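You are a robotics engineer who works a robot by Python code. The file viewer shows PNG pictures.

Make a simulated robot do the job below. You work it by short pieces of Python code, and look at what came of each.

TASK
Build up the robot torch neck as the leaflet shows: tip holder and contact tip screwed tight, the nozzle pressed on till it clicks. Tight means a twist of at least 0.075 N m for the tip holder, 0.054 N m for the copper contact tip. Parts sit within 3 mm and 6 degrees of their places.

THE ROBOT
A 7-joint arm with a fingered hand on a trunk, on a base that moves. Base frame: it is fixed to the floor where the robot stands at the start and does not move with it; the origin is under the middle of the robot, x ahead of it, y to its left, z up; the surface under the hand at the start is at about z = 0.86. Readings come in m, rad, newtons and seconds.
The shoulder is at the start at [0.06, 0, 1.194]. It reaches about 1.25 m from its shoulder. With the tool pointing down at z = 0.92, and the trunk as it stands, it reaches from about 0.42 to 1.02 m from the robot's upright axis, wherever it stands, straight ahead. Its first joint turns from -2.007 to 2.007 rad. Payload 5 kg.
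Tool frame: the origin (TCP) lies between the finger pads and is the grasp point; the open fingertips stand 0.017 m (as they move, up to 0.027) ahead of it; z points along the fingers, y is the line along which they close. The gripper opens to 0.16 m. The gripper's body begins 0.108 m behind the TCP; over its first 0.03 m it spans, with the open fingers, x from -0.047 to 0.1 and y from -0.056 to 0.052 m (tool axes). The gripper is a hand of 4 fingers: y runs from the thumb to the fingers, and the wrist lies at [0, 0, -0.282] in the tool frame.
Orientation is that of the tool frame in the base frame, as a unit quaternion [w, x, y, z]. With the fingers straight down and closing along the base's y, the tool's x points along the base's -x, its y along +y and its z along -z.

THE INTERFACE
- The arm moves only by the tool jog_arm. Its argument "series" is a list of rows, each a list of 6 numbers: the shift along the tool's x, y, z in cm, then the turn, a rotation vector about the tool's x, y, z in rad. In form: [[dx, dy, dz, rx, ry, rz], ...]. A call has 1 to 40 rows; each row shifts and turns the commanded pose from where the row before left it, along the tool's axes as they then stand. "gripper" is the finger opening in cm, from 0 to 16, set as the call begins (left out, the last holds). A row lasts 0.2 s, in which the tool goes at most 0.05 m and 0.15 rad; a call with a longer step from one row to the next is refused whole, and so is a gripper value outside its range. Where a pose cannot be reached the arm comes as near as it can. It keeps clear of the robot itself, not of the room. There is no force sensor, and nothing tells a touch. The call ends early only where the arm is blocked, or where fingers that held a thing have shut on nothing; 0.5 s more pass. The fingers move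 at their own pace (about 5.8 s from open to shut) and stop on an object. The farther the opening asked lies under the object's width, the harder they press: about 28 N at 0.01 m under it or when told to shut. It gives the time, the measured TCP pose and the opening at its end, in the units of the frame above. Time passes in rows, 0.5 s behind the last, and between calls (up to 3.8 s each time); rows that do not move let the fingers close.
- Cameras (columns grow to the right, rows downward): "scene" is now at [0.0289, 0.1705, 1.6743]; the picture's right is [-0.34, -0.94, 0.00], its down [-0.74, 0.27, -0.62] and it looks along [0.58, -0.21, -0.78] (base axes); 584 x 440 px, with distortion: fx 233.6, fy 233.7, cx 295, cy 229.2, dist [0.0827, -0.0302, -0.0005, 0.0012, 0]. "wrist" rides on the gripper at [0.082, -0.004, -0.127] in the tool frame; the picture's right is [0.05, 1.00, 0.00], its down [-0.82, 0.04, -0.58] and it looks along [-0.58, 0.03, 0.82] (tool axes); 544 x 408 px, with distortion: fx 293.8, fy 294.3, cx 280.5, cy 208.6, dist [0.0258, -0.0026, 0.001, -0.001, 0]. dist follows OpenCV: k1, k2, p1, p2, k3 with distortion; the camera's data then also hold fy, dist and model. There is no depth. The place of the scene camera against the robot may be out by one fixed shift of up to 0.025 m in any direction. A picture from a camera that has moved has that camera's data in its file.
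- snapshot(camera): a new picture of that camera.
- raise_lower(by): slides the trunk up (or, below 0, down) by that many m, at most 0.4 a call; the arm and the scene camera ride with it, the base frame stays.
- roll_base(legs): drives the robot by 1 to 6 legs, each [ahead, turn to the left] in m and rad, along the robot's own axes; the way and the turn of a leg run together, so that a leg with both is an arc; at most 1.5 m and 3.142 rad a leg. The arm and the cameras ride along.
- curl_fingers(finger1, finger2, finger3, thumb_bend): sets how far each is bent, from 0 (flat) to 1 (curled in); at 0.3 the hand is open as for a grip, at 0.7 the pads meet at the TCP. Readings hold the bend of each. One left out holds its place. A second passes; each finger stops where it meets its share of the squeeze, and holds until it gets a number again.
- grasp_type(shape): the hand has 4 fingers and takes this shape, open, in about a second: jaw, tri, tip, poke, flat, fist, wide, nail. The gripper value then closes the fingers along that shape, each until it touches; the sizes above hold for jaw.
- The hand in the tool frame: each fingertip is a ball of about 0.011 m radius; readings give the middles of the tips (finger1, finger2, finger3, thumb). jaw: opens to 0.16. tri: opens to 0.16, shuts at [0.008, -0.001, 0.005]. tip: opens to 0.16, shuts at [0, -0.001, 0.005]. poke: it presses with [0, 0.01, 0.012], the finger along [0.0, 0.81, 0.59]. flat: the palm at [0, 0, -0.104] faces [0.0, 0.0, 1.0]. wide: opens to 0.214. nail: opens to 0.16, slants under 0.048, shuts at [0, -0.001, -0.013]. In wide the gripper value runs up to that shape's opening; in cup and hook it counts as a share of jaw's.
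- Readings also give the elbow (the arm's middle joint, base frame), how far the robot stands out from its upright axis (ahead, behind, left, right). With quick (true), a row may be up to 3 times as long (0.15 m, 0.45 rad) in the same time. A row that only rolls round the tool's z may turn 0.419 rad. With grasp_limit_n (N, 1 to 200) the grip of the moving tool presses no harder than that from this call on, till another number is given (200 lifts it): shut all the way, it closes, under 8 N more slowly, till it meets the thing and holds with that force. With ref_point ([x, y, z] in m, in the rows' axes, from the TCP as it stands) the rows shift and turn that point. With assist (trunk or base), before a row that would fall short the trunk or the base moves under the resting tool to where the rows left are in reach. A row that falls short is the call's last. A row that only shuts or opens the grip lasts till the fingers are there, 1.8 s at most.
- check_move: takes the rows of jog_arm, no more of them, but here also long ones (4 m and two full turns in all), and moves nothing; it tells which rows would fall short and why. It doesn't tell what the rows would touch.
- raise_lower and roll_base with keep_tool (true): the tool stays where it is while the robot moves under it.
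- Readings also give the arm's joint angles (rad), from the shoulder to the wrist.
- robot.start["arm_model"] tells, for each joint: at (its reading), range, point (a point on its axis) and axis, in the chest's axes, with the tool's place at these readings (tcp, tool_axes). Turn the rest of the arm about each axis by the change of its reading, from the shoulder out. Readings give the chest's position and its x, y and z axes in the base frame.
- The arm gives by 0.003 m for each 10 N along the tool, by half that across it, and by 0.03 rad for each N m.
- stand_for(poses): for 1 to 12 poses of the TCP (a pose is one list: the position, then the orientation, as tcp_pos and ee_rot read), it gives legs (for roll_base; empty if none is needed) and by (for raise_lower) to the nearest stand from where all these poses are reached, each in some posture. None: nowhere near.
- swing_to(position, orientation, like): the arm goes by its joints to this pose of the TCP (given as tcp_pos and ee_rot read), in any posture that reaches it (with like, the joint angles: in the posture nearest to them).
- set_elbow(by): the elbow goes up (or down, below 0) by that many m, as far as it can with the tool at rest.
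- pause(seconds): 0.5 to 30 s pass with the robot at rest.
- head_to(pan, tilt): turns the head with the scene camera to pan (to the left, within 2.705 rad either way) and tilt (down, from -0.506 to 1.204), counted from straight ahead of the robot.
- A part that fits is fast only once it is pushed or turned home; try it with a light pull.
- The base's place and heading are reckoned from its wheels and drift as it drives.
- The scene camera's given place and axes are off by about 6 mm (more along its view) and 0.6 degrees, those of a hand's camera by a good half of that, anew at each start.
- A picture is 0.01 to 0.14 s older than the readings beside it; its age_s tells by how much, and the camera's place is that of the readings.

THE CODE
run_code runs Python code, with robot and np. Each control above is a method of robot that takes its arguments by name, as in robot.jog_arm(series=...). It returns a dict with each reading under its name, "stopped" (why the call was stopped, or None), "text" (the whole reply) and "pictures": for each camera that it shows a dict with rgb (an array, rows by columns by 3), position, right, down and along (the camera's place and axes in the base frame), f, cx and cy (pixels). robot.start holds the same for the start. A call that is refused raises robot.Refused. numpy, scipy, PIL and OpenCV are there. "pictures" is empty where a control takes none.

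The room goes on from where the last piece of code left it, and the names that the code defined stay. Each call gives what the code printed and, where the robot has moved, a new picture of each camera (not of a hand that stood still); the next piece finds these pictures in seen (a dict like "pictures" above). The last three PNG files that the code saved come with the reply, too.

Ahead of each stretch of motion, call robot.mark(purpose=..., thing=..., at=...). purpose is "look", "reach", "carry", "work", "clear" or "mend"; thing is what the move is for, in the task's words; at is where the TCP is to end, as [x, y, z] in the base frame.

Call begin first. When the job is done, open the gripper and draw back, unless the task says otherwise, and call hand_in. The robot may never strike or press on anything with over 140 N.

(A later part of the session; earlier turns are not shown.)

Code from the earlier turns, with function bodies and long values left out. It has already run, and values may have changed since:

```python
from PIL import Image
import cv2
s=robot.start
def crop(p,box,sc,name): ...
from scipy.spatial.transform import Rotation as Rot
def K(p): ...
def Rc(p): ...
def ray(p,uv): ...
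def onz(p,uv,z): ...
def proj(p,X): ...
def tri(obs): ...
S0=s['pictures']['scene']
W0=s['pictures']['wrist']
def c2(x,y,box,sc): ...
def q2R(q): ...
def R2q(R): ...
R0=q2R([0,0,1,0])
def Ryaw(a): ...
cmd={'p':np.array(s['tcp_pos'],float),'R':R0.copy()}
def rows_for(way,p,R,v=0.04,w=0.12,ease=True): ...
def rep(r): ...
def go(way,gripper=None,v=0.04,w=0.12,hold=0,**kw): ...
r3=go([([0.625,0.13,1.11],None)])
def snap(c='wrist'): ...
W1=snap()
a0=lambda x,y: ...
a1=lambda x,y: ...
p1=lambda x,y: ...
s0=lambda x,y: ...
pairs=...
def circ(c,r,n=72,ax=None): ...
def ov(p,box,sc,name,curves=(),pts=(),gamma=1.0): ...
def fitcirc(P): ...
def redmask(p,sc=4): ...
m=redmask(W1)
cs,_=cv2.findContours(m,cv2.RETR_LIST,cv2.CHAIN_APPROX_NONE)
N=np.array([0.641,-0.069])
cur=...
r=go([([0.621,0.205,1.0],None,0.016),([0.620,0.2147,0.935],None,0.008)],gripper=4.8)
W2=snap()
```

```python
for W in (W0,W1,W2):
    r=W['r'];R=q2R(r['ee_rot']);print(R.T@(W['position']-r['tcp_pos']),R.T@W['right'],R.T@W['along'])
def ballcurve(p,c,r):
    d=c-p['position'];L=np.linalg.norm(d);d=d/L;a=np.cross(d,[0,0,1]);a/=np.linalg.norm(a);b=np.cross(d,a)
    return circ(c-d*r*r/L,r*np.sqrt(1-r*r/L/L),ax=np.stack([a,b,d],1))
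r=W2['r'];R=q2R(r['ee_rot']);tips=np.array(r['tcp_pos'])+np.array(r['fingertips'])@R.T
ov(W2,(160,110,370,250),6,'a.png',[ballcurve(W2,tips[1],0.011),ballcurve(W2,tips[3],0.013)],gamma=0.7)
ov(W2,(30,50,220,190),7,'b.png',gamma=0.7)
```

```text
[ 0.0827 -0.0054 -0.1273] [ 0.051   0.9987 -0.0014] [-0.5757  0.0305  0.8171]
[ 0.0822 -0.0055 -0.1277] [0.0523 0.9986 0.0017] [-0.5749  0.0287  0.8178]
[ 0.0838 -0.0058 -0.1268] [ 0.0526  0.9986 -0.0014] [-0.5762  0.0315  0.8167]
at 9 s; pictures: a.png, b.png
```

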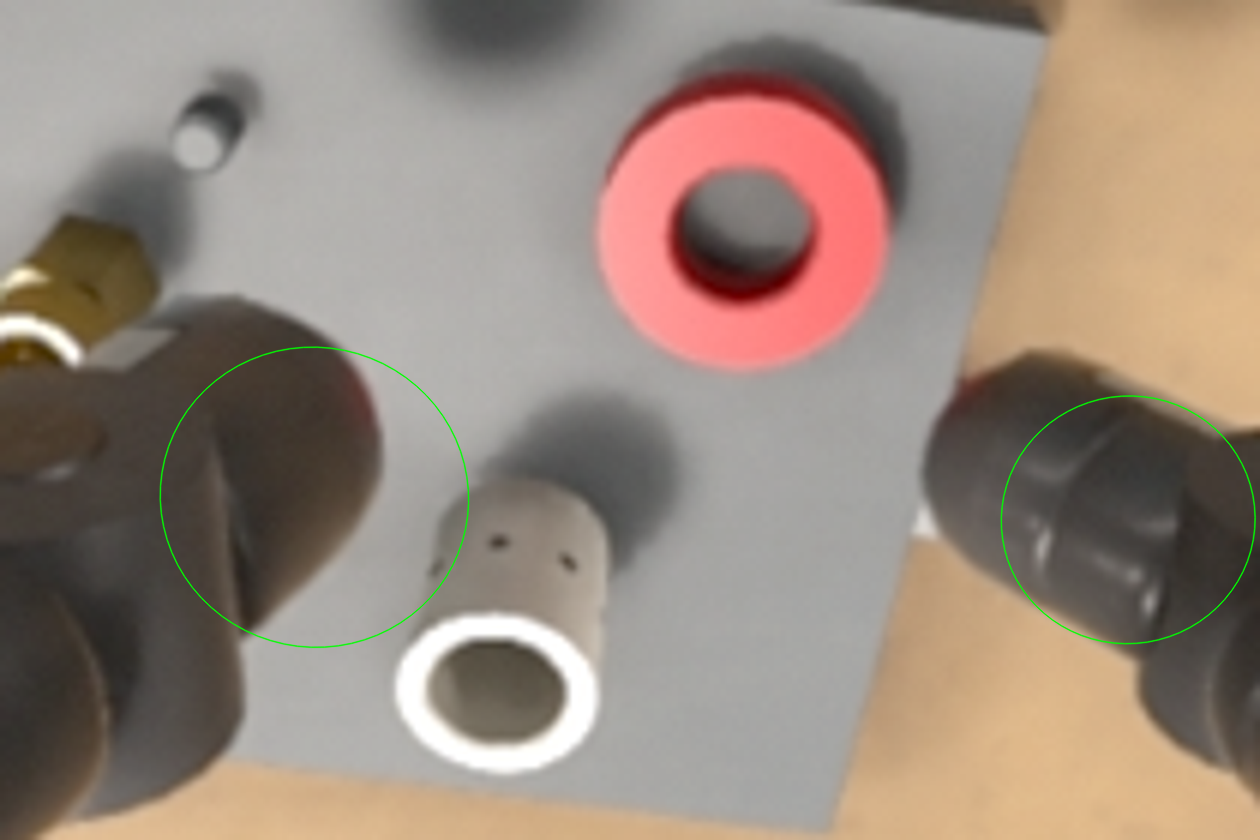

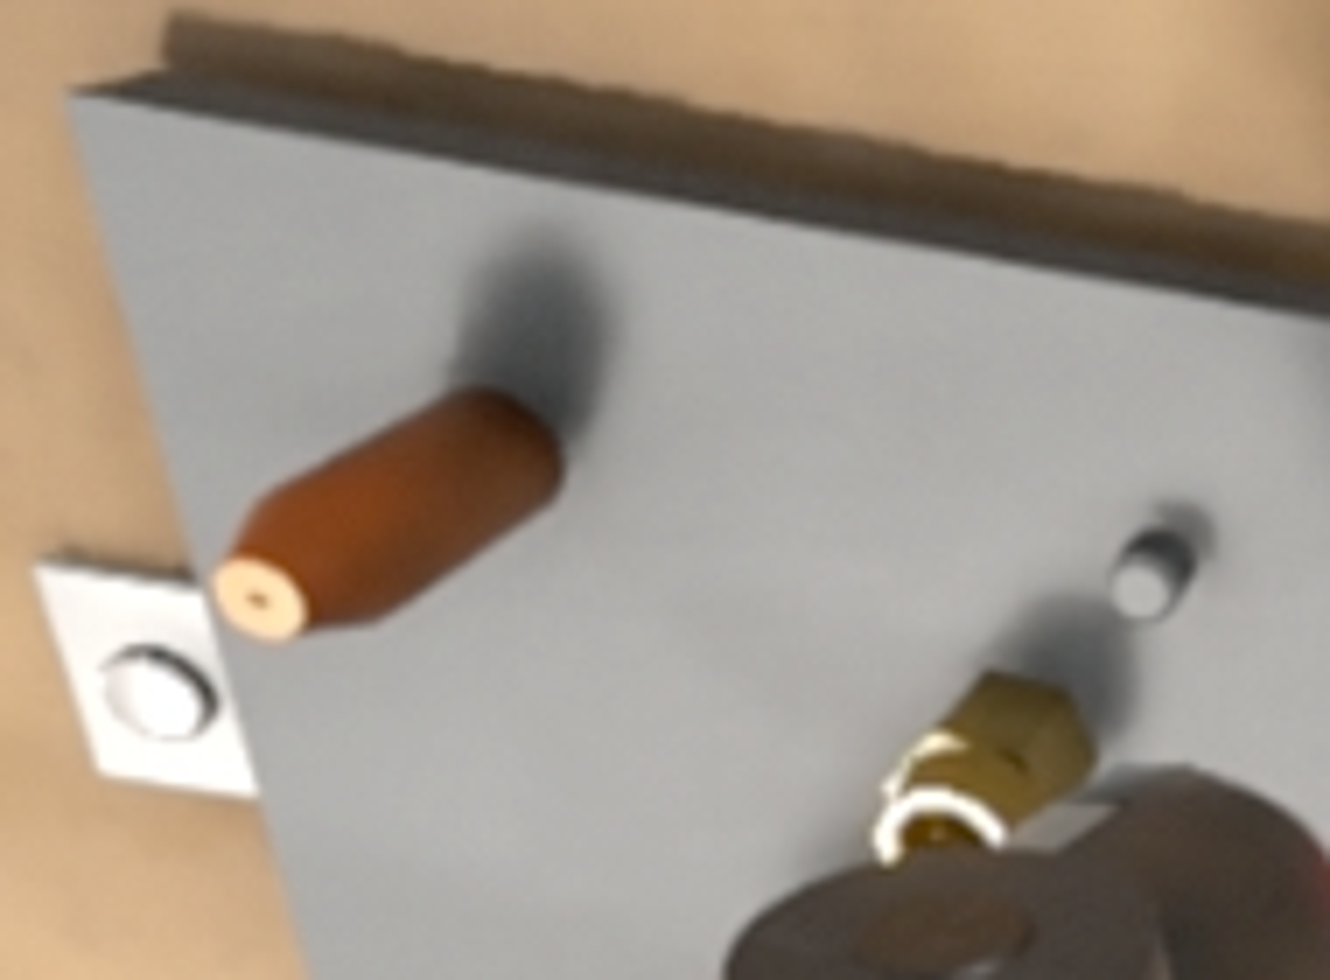

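```python
A2=lambda x,y:c2(x,y,(160,110),6);B2=lambda x,y:c2(x,y,(30,50),7)
pr=dict(red=(p1(936,405),A2(743,233)),dif=(p1(776,686),A2(498,692)),tip=(p1(302,319),B2(259,599)),peg=(p1(630,344),B2(1140,592)),hold=(p1(541,470),B2(939,848)),c2=(p1(922,848),A2(830,834)),c3=(p1(1113,282),A2(1047,36)),c4=(p1(172,97),B2(68,92)),tab=(p1(96,421),B2(152,697)))
for k,(u,v) in pr.items(): print(k,tri([(W1,u),(W2,v)]))
c4=tri([(W1,pr['c4'][0]),(W2,pr['c4'][1])])[0]
for h in (0.008,0.01,0.012,0.014): print(h,(proj(W2,c4-[0,0,h])+0.5-[30,50])*7)
CAM=np.array([0.0823,-0.0043,-0.1272])
CR=np.stack([R0.T@W0['right'],R0.T@W0['down'],R0.T@W0['along']],1)
def toolcam(p,dt=np.zeros(3)):
    q=dict(p);q['position']=CAM+dt;q['right'],q['down'],q['along']=CR.T;return q
dt=np.array([-0.003,0.0058,-0.002])
q=toolcam(W0,dt);t=np.array(W0['r']['fingertips'])
i1=ov(q,(20,110,160,260),5,None,[ballcurve(q,t[3],0.013)],gamma=0.6)
i2=ov(q,(390,110,530,260),5,None,[ballcurve(q,t[i],0.011) for i in range(3)],gamma=0.6)
Image.fromarray(np.hstack([i1,i2])).save('a.png')
q=toolcam(W2,dt);t=np.array(W2['r']['fingertips'])
ov(q,(120,130,420,270),4.5,'b.png',[ballcurve(q,t[1],0.011),ballcurve(q,t[3],0.013)],gamma=0.6);
```

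```text
red (array([0.6221, 0.2171, 0.8693]), [array([-0.02, -0.02]), array([0.03, 0.03])])
dif (array([0.6714, 0.1898, 0.8945]), [array([0.27, 0.26]), array([-0.45, -0.42])])
tip (array([0.6062, 0.0955, 0.9033]), [array([-0.06, -0.18]), array([0.2 , 0.31])])
peg (array([0.6136, 0.1557, 0.8725]), [array([0.08, 0.19]), array([-0.18, -0.3 ])])
hold (array([0.6327, 0.1394, 0.8903]), [array([-0.04, -0.09]), array([0.1 , 0.14])])
c2 (array([0.7195, 0.2352, 0.8651]), [array([0.6 , 0.34]), array([-0.89, -0.56])])
c3 (array([0.6014, 0.2513, 0.8552]), [array([0.35, 0.39]), array([-0.6 , -0.65])])
c4 (array([0.5777, 0.0691, 0.8658]), [array([-0.06, -0.3 ]), array([0.27, 0.52])])
tab (array([0.6359, 0.0497, 0.8603]), [array([0., 0.]), array([-0.  , -0.01])])
0.008 [130.6322  79.9987]
0.01 [145.1288  76.2547]
0.012 [159.366   72.5756]
0.014 [173.3507  68.9596]
at 9 s; pictures: a.png, b.png
```

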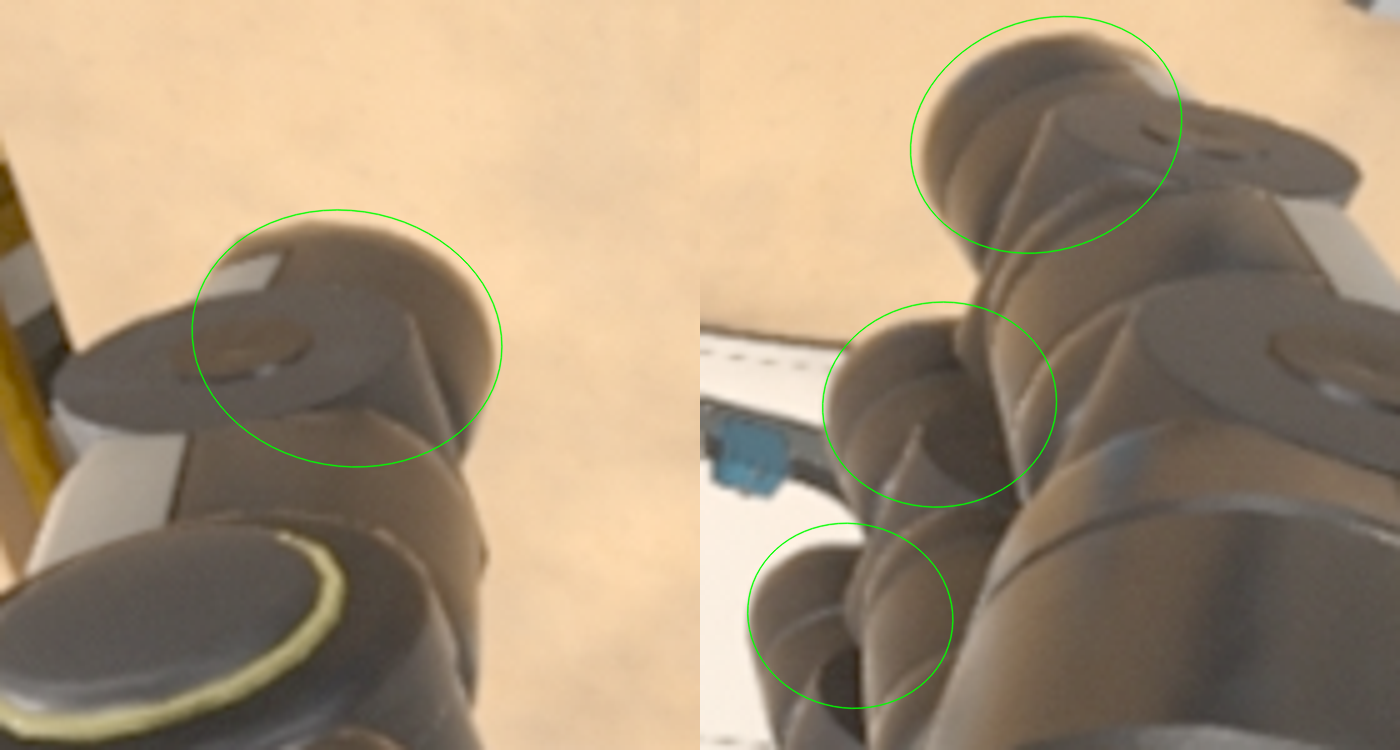

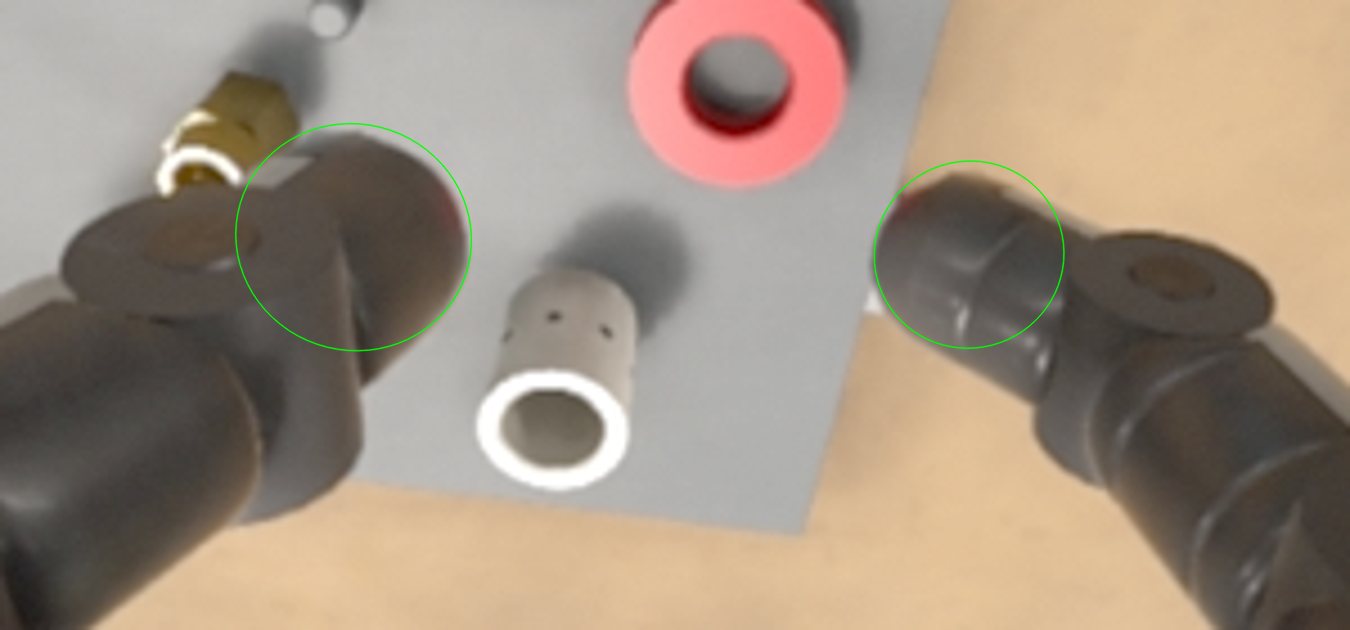

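```python
from scipy.optimize import least_squares
PICS={'W0':W0,'W1':W1,'W2':W2}
OBS=[]
for k,(u,v) in pairs.items(): OBS+=[('W0',k,u),('W1',k,v)]
for k,(u,v) in pr.items():
    if k!='tab': OBS.append(('W1',k,u))
    OBS.append(('W2',k,v))
L=lambda x,y:c2(x,y,(20,110),5);Rr=lambda x,y:c2(x-700,y,(390,110),5)
SIL=[(np.array([0,-0.0925,0.004]),1,[L(*u) for u in [(240,235),(300,221),(370,226),(430,252),(470,292),(493,350),(487,400)]]),
(np.array([0.03,0.0905,0.006]),0,[Rr(*u) for u in [(1130,58),(1080,34),(1020,40),(965,68),(930,115),(923,160),(940,210)]]),
(np.array([0,0.0905,0.006]),0,[Rr(*u) for u in [(940,319),(880,330),(843,362),(828,405),(840,452)]]),
(np.array([-0.03,0.0905,0.006]),0,[Rr(*u) for u in [(850,546),(800,552),(765,580),(751,617),(757,660)]]),
(np.array([0,-0.0369,0.004]),1,[A2(*u) for u in [(230,296),(290,318),(345,360),(375,415),(381,460),(365,510),(320,567)]]),
(np.array([0,0.0347,0.006]),0,[A2(*u) for u in [(1040,351),(1000,365),(960,395),(932,435),(923,470),(935,510),(975,552)]])]
def orth(M):
    U,_,V=np.linalg.svd(M);return U@V
CR=orth(sum(q2R(W['r']['ee_rot']).T@Rc(W) for W in (W0,W1,W2)))
def toolpose(p):
    R=orth(Rc(p))@CR.T;return p['position']-R@CAM,R
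def fix(p,m=None,e=np.zeros(6)):
    m=MOUNT if m is None else m
    t,R=toolpose(p);t=t+e[:3];R=Rot.from_rotvec(e[3:]).as_matrix()@R
    q=dict(p);q['position']=t+R@(CAM+m[:3]);M=R@Rot.from_rotvec(m[3:6]).as_matrix()@CR
    q['right'],q['down'],q['along']=M.T;q['t'],q['R']=t,R;return q
def tcam(p,m=None):
    m=MOUNT if m is None else m
    q=dict(p);q['position']=CAM+m[:3];q['right'],q['down'],q['along']=(Rot.from_rotvec(m[3:6]).as_matrix()@CR).T;return q
SAMEZ=[['corner','c2','c3','c4'],['sA','sB']];SAMEXY=[['stud','core','collar']]
def BA(sp=0.0005,sr=0.0015,ssil=0.001,verbose=True):
    names=sorted({o[1] for o in OBS});pn=list(PICS)
    X0=[]
    for n in names:
        ob=[(PICS[o[0]],o[2]) for o in OBS if o[1]==n]
        X0.append(tri(ob)[0] if len(ob)>1 else onz(*ob[0],0.88))
    x0=np.r_[np.zeros(6),0.0105,0.0125,np.zeros(6*len(pn)),np.ravel(X0)]
    def un(x): return x[:6],x[6:8],dict(zip(pn,x[8:8+6*len(pn)].reshape(-1,6))),dict(zip(names,x[8+6*len(pn):].reshape(-1,3)))
    def f(x):
        m,rad,E,P=un(x);C={k:fix(PICS[k],m,E[k]) for k in pn};res=[]
        for k in pn:
            oo=[o for o in OBS if o[0]==k]
            if oo: res+=list(((proj(C[k],[P[o[1]] for o in oo])-np.array([o[2] for o in oo]))/0.3).ravel())
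        q=tcam(W0,m)
        for c,i,uv in SIL:
            for u in uv: res.append((np.linalg.norm(np.cross(ray(q,u),c-q['position']))-rad[i])/ssil)
        for k in pn: res+=list(E[k][:3]/sp)+list(E[k][3:]/sr)
        res+=list(m[:3]/0.004)+list(m[3:]/0.006)
        for g in SAMEZ: res+=[(P[n][2]-P[g[0]][2])/0.0002 for n in g[1:]]
        for g in SAMEXY:
            for n in g[1:]: res+=list((P[n][:2]-P[g[0]][:2])/0.0001)
        return np.array(res)
    so=least_squares(f,x0,x_scale=0.001,loss='soft_l1',f_scale=2);m,rad,E,P=un(so.x)
    sd=np.sqrt(np.diag(np.linalg.pinv(so.jac.T@so.jac)))
    if verbose:
        print('cost',so.cost,len(so.fun)-len(x0),'mount',m,'sd',sd[:6],'rad',rad)
        for k in pn: print(k,E[k],toolpose(PICS[k])[0])
        for n in names: print(n,P[n],un(sd)[3][n])
    return m,E,P
MOUNT,E,P=BA()
```

```text
cost 14.2220662596368 62 mount [-0.0026  0.006  -0.0028 -0.0041  0.0051  0.0007] sd [0.0006 0.0006 0.0008 0.0024 0.0033 0.002 ] rad [0.0101 0.013 ]
W0 [ 0.     -0.0001 -0.0001 -0.0009  0.0002  0.0003] [ 0.6646 -0.2888  1.1637]
W1 [-0.0002  0.0005  0.0001  0.0014  0.      0.0005] [0.6249 0.1293 1.1103]
W2 [ 0.0002 -0.0004  0.     -0.0002  0.0001 -0.0006] [0.6202 0.2149 0.9349]
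c2 [0.7178 0.2416 0.8715] [0.0011 0.0008 0.0012]
c3 [0.5995 0.2553 0.8715] [0.0007 0.0008 0.0012]
c4 [0.5782 0.0781 0.8715] [0.0008 0.0009 0.0012]
collar [ 0.642  -0.061   0.9597] [0.0007 0.0009 0.001 ]
core [ 0.6421 -0.0611  0.9805] [0.0007 0.0009 0.001 ]
corner [0.6963 0.064  0.8715] [0.001  0.0009 0.0012]
dif [0.6702 0.1968 0.901 ] [0.001  0.0007 0.0014]
hold [0.6322 0.1473 0.8966] [0.0008 0.0007 0.0014]
peg [0.6132 0.1636 0.8803] [0.0008 0.0007 0.0016]
red [0.6208 0.2233 0.8792] [0.001  0.0007 0.002 ]
sA [ 0.6726 -0.0563  0.8699] [0.001  0.001  0.0011]
sB [ 0.6133 -0.0493  0.8698] [0.0009 0.001  0.0011]
sC [ 0.6492 -0.1551  0.9084] [0.001  0.0009 0.0012]
stud [ 0.6421 -0.061   0.9902] [0.0007 0.0009 0.001 ]
tab [0.636  0.0584 0.8649] [0.0009 0.0009 0.0012]
tip [0.6065 0.1039 0.9085] [0.0007 0.0008 0.0012]
at 9 s; pictures: none, as the robot has not moved
```

```python
C={k:fix(PICS[k],MOUNT,E[k]) for k in PICS}
q=C['W2'];rc=onz(q,pr['red'][1],0.8815);print(rc)
d=P['dif'];h=P['hold'];t=P['tip']
cur=[circ(rc,0.016),circ(rc,0.0083),circ(rc-[0,0,0.01],0.016),circ(rc-[0,0,0.01],0.0083),circ(d,0.011),circ(d,0.0083),circ([*d[:2],0.8715],0.011),circ(h,0.006),circ([*h[:2],0.8715],0.0075),circ(t,0.003),circ([*t[:2],0.8715],0.006),circ([*t[:2],0.900],0.006)]
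ov(q,(210,110,330,250),8,'a.png',cur,gamma=0.7);ov(q,(50,90,210,190),8,'b.png',cur,gamma=0.7);
q=C['W1'];nz=onz(q,p1(381,806),0.9435);print(nz)
ov(q,(230,50,350,170),9,'c.png',cur+[circ(nz,0.011),circ([*nz[:2],0.8715],0.014),circ([*nz[:2],0.92],0.014)],gamma=0.7);
```

```text
[0.6196 0.223  0.8815]
[0.6805 0.1203 0.9435]
at 9 s; pictures: a.png, b.png, c.png
```

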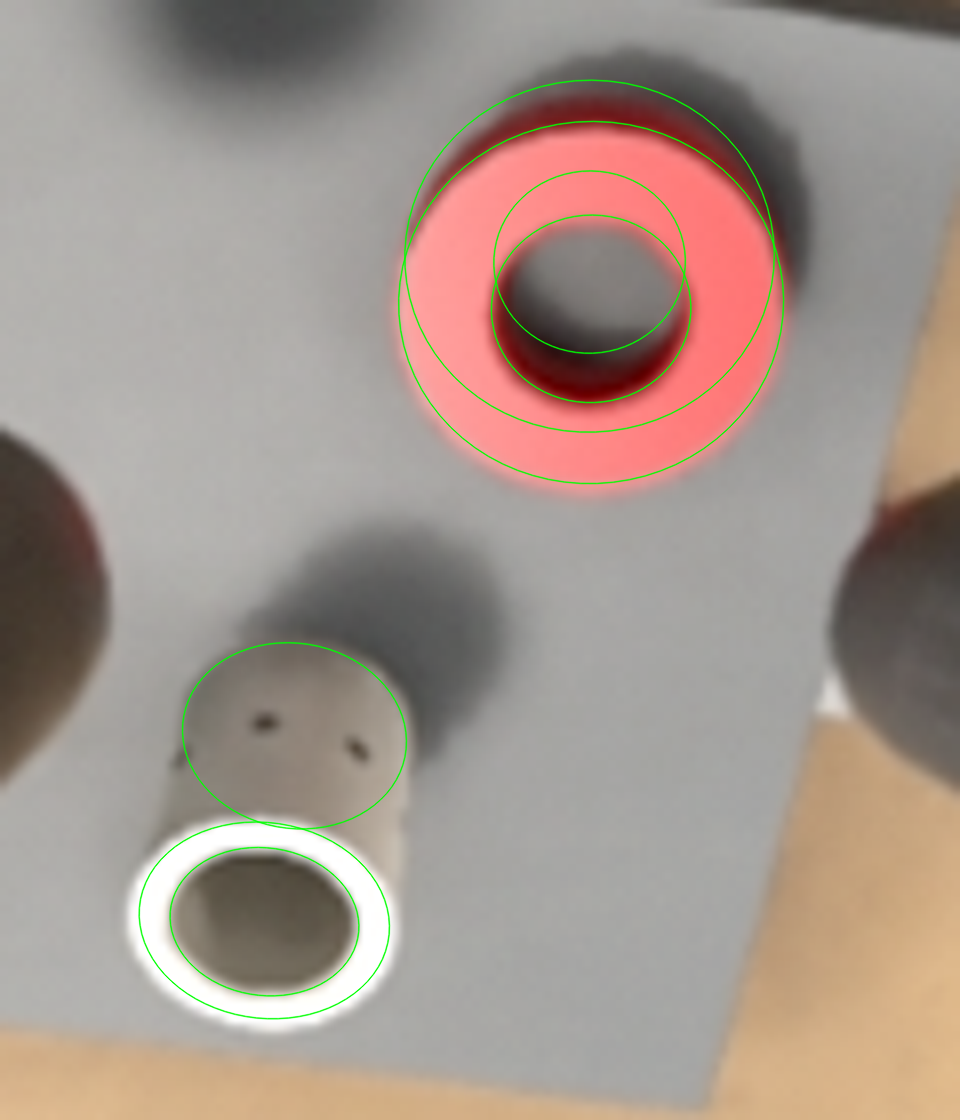

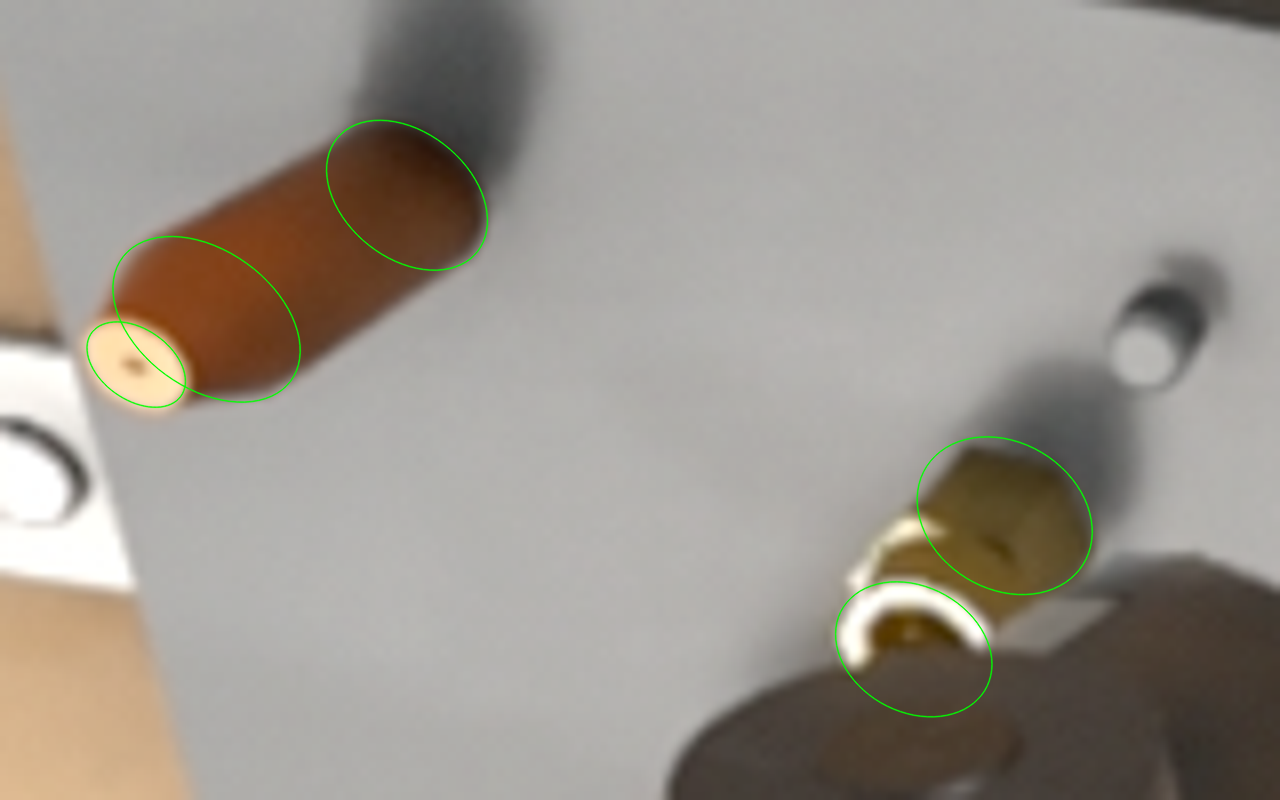

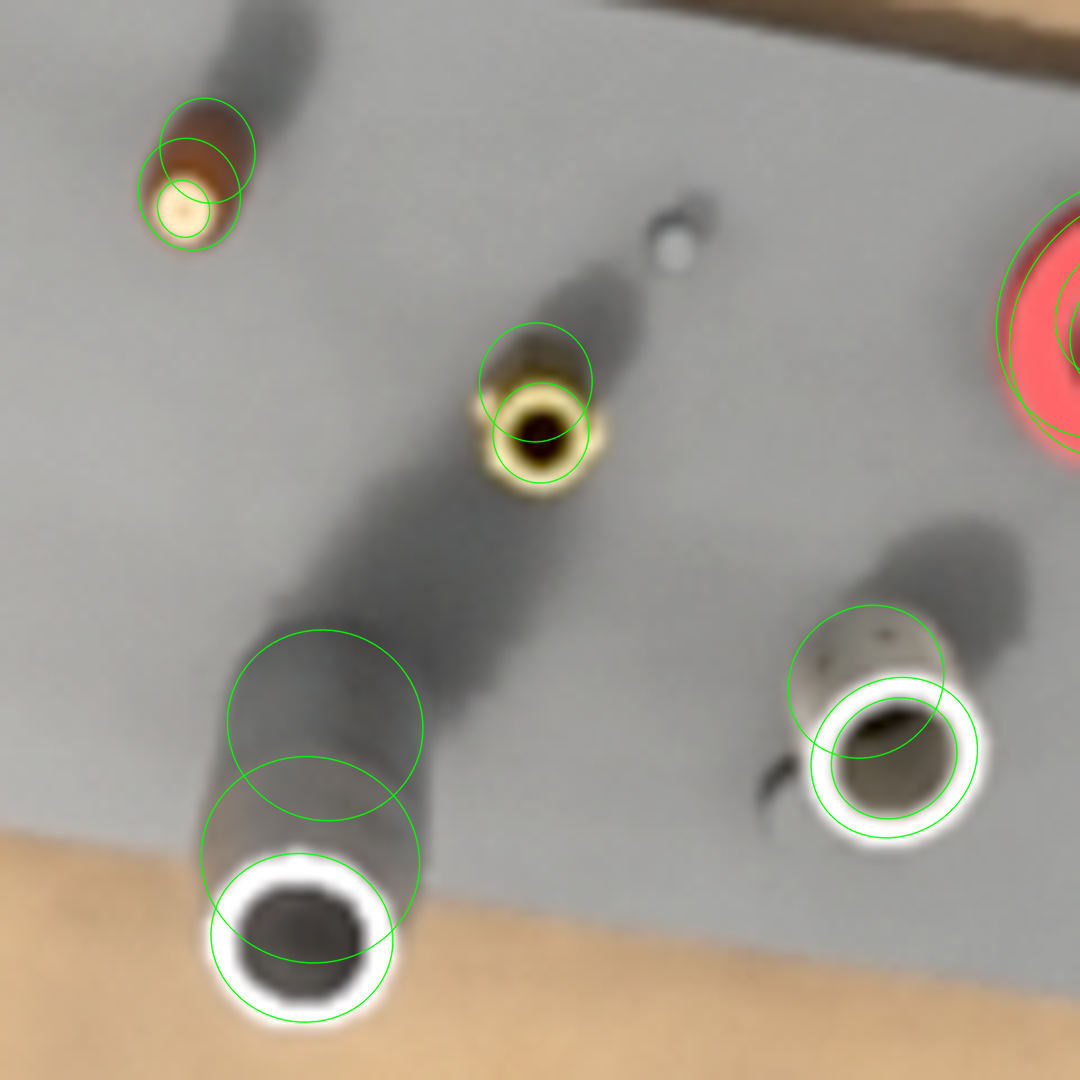

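```python
robot.mark(purpose='reach',thing='red insulating ring',at=[0.6202,0.223,0.889])
r=go([([0.6202,0.223,0.905],None,0.012),([0.6202,0.223,0.889],None,0.005)],gripper=4.2)
def shot(r,name):
    W=snap();W['r']=r;PIC_ALL[name]=W;t,R=toolpose(W)
    print(name,'tool',t,'minus cmd',np.round((t-cmd['p'])*1000,2),'rot',Rot.from_matrix(R@cmd['R'].T).as_rotvec(),'tips',r['fingertips'][1],r['fingertips'][3]);return W
PIC_ALL=dict(PICS)
W3=shot(r,'W3');q=fix(W3)
tips=q['t']+np.array(r['fingertips'])@q['R'].T
rc=np.array([0.6202,0.223,0.8805])
ov(W3,(160,130,370,310),6,'a.png');
ov(q,(160,130,370,310),6,'a.png',[circ(rc,0.016),circ(rc-[0,0,0.009],0.016),circ(rc,0.0083),ballcurve(q,tips[1],0.011),ballcurve(q,tips[3],0.013)],gamma=0.7);
```

```text
# 4 t 10.5 stop None tcp [0.6223 0.2236 0.8968] err mm [2.1 0.6 7.8] rot err [-0.016 -0.004 -0.004] w 0.0433 q [-0.096, 0.7, 0.363, 1.965, -0.476, 0.564, -0.778]
W3 tool [0.6223 0.222  0.8972] minus cmd [ 2.12 -1.01  8.18] rot [-0.0163 -0.0064 -0.0016] tips [0.0004, 0.0307, 0.0063] [0.0003, -0.0335, 0.0024]
at 10 s; pictures: scene, wrist, a.png
```

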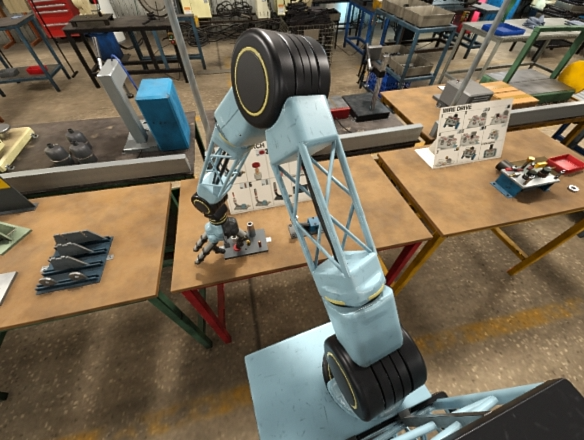

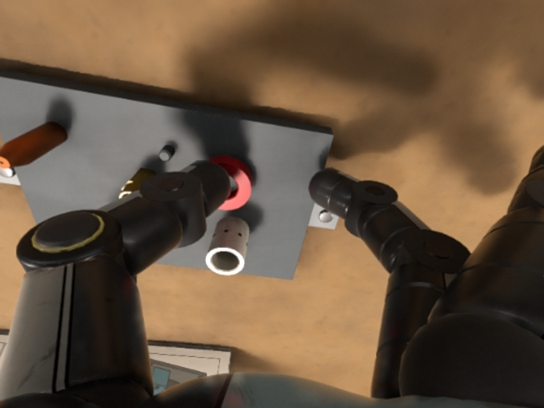

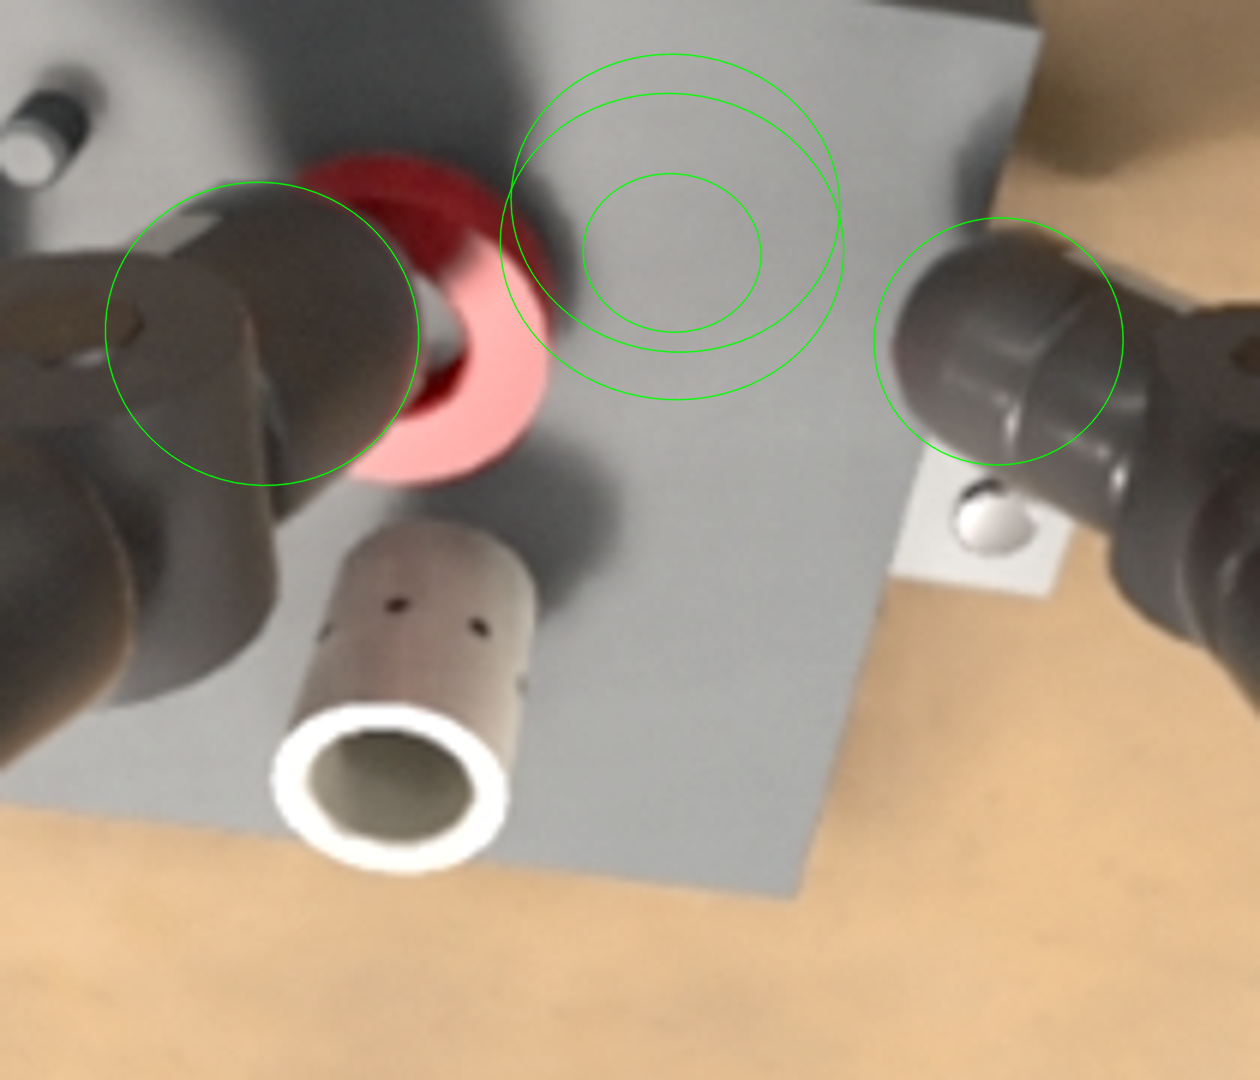

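```python
A3=lambda x,y:c2(x,y,(160,130),6)
for k,u in dict(dif=A3(391,787),peg=A3(28,156),c2=A3(797,899),c3=A3(1043,32)).items(): print(k,proj(q,P[k])-u)
pts=np.array([onz(q,A3(*u),0.8805) for u in [(480,235),(530,290),(548,360),(530,425),(480,468),(410,484),(352,474),(380,199)]]);print(fitcirc(pts))
S1=snap('scene');crop(S1,(185,195,345,275),8,'a.png');print(r['text'])
```

```text
dif [-1.0136 -0.3584]
peg [-2.202  -0.8099]
c2 [-0.5806 -0.0179]
c3 [-1.0221 -1.588 ]
(array([0.632 , 0.1957]), np.float64(0.015929323722334694))
time: 10.5
tcp_pos: [0.6223, 0.2236, 0.8968]
ee_rot: [0.002, 0.002, 1.0, -0.008]
width: 0.0433
shape: tip
bend: [0.02, 0.6, 0.02, 0.59]
fingertips: [[0.0298, 0.1249, -0.015], [0.0004, 0.0307, 0.0063], [-0.0287, 0.1247, -0.0151], [0.0003, -0.0335, 0.0024]]
joint angles: [-0.096, 0.7, 0.363, 1.965, -0.476, 0.564, -0.778]
elbow: [0.4051, 0.05, 1.5524]
joints allow a turn about the tool's z of: [5.061, -2.793]
trunk travel left (down, up): [-0.549, 0.441]
robot x, y, heading: [0.0006, 0.001, -0.0]
stands out: [0.689, 0.31, 0.362, 0.35]
chest position: [-0.0015, -0.0012, 1.1946]
chest axes: [[1.0, -0.0001, 0.0009], [0.0001, 1.0, 0.0002], [-0.0009, -0.0002, 1.0]]
head pan, tilt: [-0.353, 0.901]
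at 10 s; pictures: a.png
```

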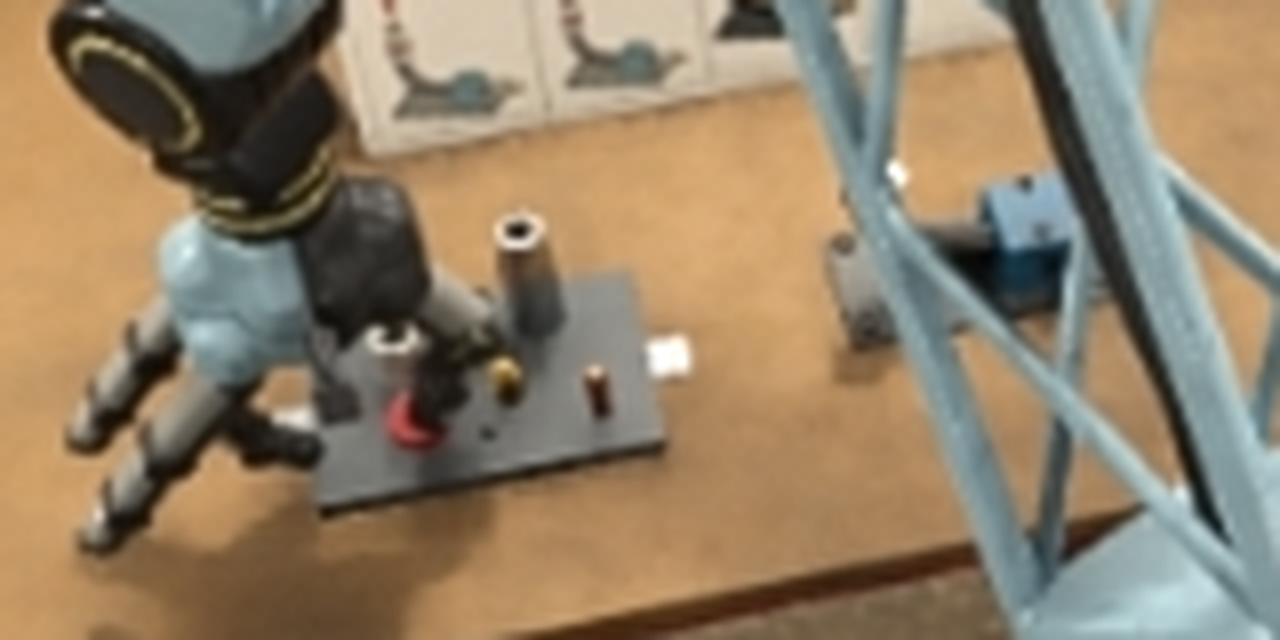

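```python
robot.mark(purpose='mend',thing='red insulating ring',at=[0.612,0.248,0.8975])
r=go([([0.6202,0.223,0.8972],None,0.005)])
W4=shot(r,'W4')
if toolpose(W4)[0][2]<0.9005:
    r=go([([0.612,0.248,0.8972],None,0.005)])
    W5=shot(r,'W5')
    crop(W5,(130,100,370,310),5,'a.png')
```

```text
# 5 t 11.1 stop None tcp [0.6216 0.2228 0.9007] err mm [ 1.4 -0.2  3.5] rot err [-0.01  -0.006  0.002] w 0.0405 q [-0.087, 0.696, 0.372, 1.967, -0.469, 0.565, -0.787]
W4 tool [0.6213 0.222  0.8989] minus cmd [ 1.09 -0.96  1.75] rot [-0.0088 -0.0046  0.0007] tips [0.0004, 0.0307, 0.0063] [-0.0001, -0.0336, 0.0051]
# 6 t 12.7 stop None tcp [0.6129 0.2484 0.8988] err mm [0.9 0.4 1.6] rot err [-0.002  0.     0.   ] w 0.0417 q [-0.127, 0.698, 0.374, 1.965, -0.463, 0.564, -0.752]
W5 tool [0.6136 0.2476 0.8986] minus cmd [ 1.58 -0.36  1.36] rot [-0.0035 -0.0021 -0.0013] tips [0.0004, 0.0307, 0.0063] [0.0003, -0.0345, 0.004]
at 13 s; pictures: scene, wrist, a.png
```

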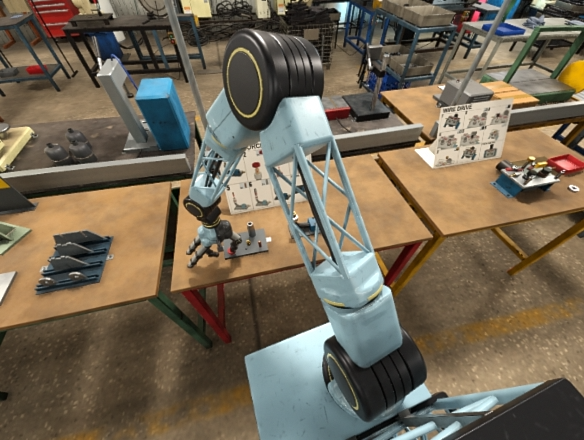

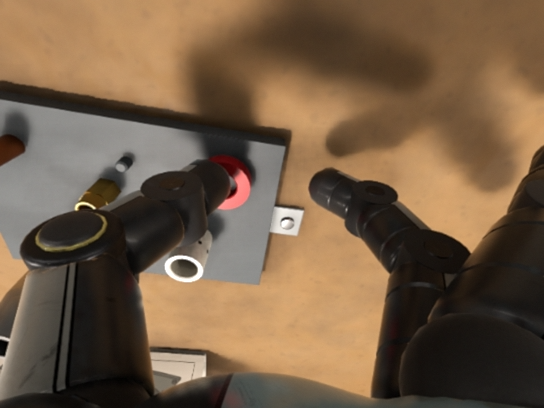

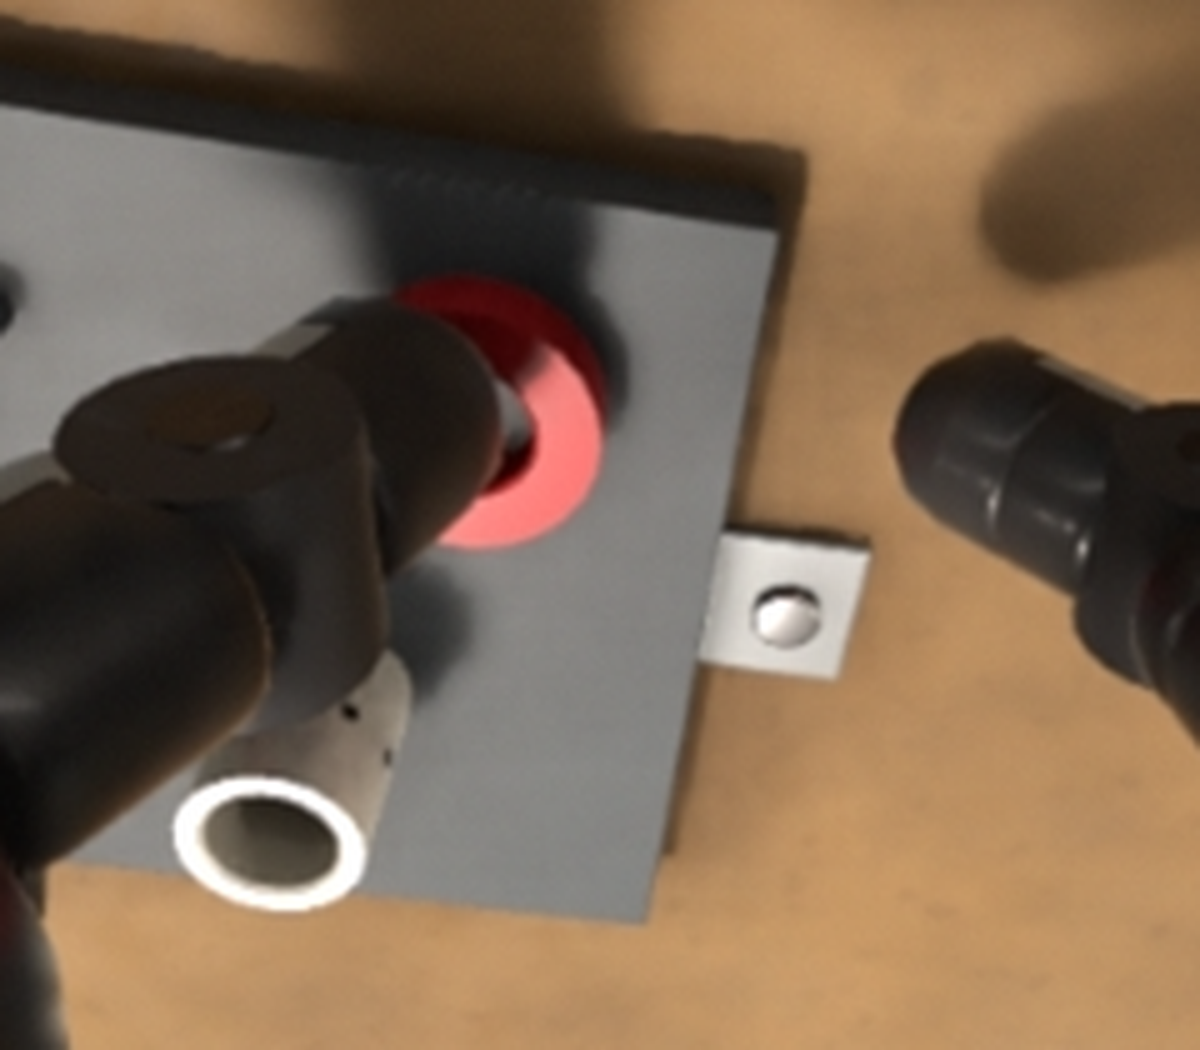

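```python
A5=lambda x,y:c2(x,y,(130,100),5)
PICS.update(W3=W3,W5=W5)
OBS+=[('W3',k,u) for k,u in dict(dif=A3(391,787),peg=A3(28,156),c2=A3(797,899),c3=A3(1043,32)).items()]
OBS+=[('W5',k,u) for k,u in dict(dif=A5(270,843),c2=A5(645,923),c3=A5(778,232)).items()]
MOUNT,E,P=BA(verbose=False);print(MOUNT,P['c2'],P['collar'])
q=fix(W5,MOUNT,E['W5'])
pts=np.array([onz(q,A5(*u),0.8818) for u in [(543,342),(583,385),(601,440),(590,492),(553,530),(495,547),(442,541),(460,311)]]);rc,rr=fitcirc(pts);print(rc,rr)
robot.mark(purpose='reach',thing='red insulating ring',at=[float(rc[0]),float(rc[1]),0.889])
r=go([([0.6125,0.247,0.903],None,0.01),([rc[0],rc[1]+0.002,0.903],None,0.012),([*rc,0.897],None,0.01)])
W6=shot(r,'W6');q=fix(W6)
ov(q,(160,130,370,310),6,'a.png',[circ([*rc,0.8818],0.016),circ([*rc,0.8718],0.016),circ([*rc,0.8818],0.0083)],gamma=0.7);
```

```text
[-0.0023  0.0061 -0.0026 -0.0036  0.0031  0.0008] [0.7187 0.2418 0.8708] [ 0.6424 -0.0611  0.9593]
[0.6225 0.2209] 0.015737292529485053
# 7 t 14.2 stop None tcp [0.6229 0.2211 0.8974] err mm [0.4 0.2 0.4] rot err [ 0.002  0.    -0.002] w 0.0417 q [-0.073, 0.7, 0.379, 1.967, -0.463, 0.559, -0.803]
W6 tool [0.6244 0.2212 0.8976] minus cmd [1.84 0.36 0.59] rot [ 0.0023 -0.0022  0.0007] tips [0.0004, 0.0307, 0.0063] [0.0003, -0.0345, 0.004]
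at 14 s; pictures: scene, wrist, a.png
```

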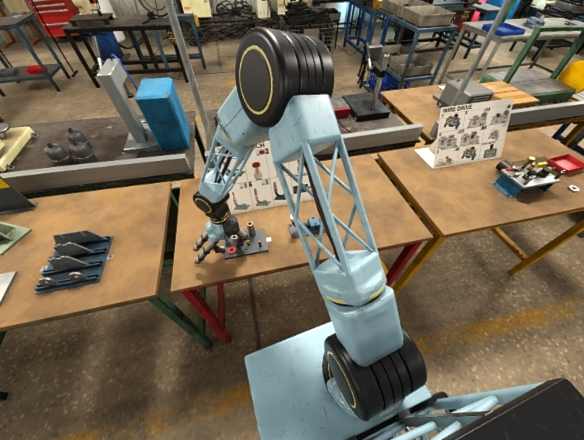

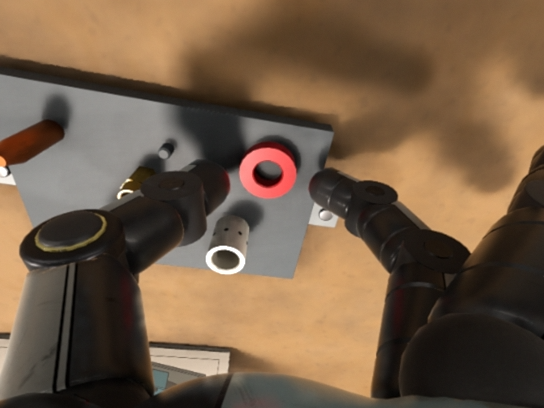

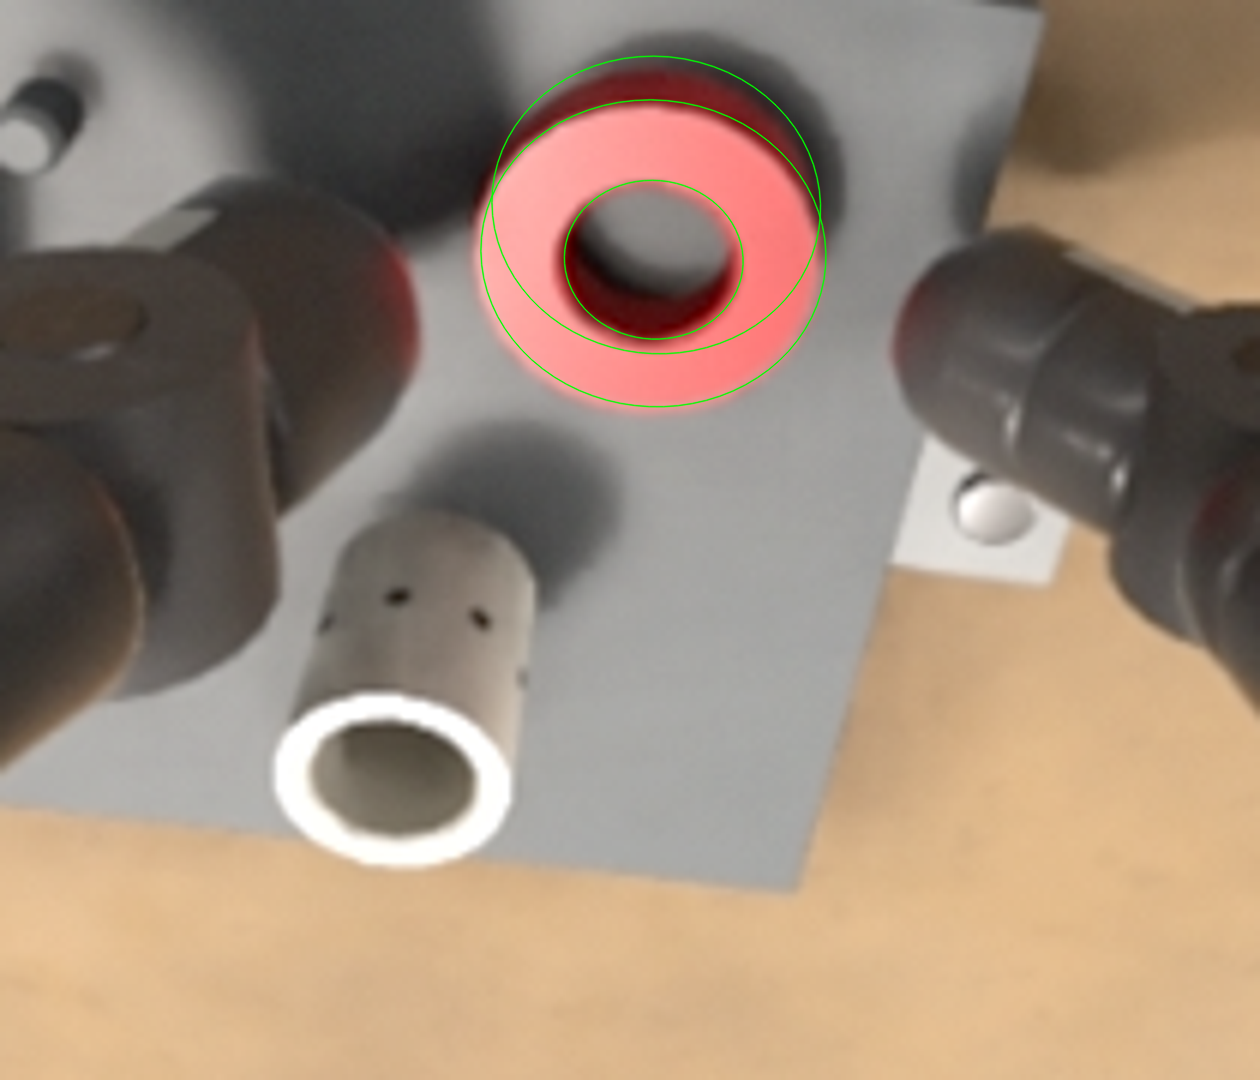

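```python
robot.mark(purpose='reach',thing='red insulating ring',at=[0.6217,0.2203,0.8888])
r=go([([0.6217,0.2203,0.8888],None,0.005)])
r=go([],gripper=0,hold=1,grasp_limit_n=8)
W7=shot(r,'W7')
crop(W7,(160,130,370,280),6,'a.png')
if 0.026<r['width']<0.035:
    robot.mark(purpose='carry',thing='red insulating ring',at=[0.6424,-0.061,1.015])
    r=go([([0.6217,0.2203,0.905],None,0.008),([0.6217,0.2203,0.92],None,0.015)])
    W8=shot(r,'W8');crop(W8,(160,130,370,280),6,'b.png')
```

```text
# 8 t 15.0 stop None tcp [0.6218 0.221  0.8893] err mm [0.1 0.7 0.5] rot err [ 0.     0.    -0.002] w 0.0424 q [-0.08, 0.71, 0.37, 1.969, -0.471, 0.546, -0.794]
# 9 t 16.5 stop None tcp [0.6219 0.2206 0.8894] err mm [0.2 0.3 0.6] rot err [ 0.    -0.002  0.   ] w 0.0257 q [-0.082, 0.71, 0.367, 1.969, -0.471, 0.548, -0.794]
W7 tool [0.622  0.2197 0.8904] minus cmd [ 0.27 -0.61  1.56] rot [-0.0037 -0.0021 -0.0005] tips [-0.0002, 0.0224, 0.0054] [-0.0001, -0.0256, 0.0037]
at 17 s; pictures: scene, wrist, a.png
```

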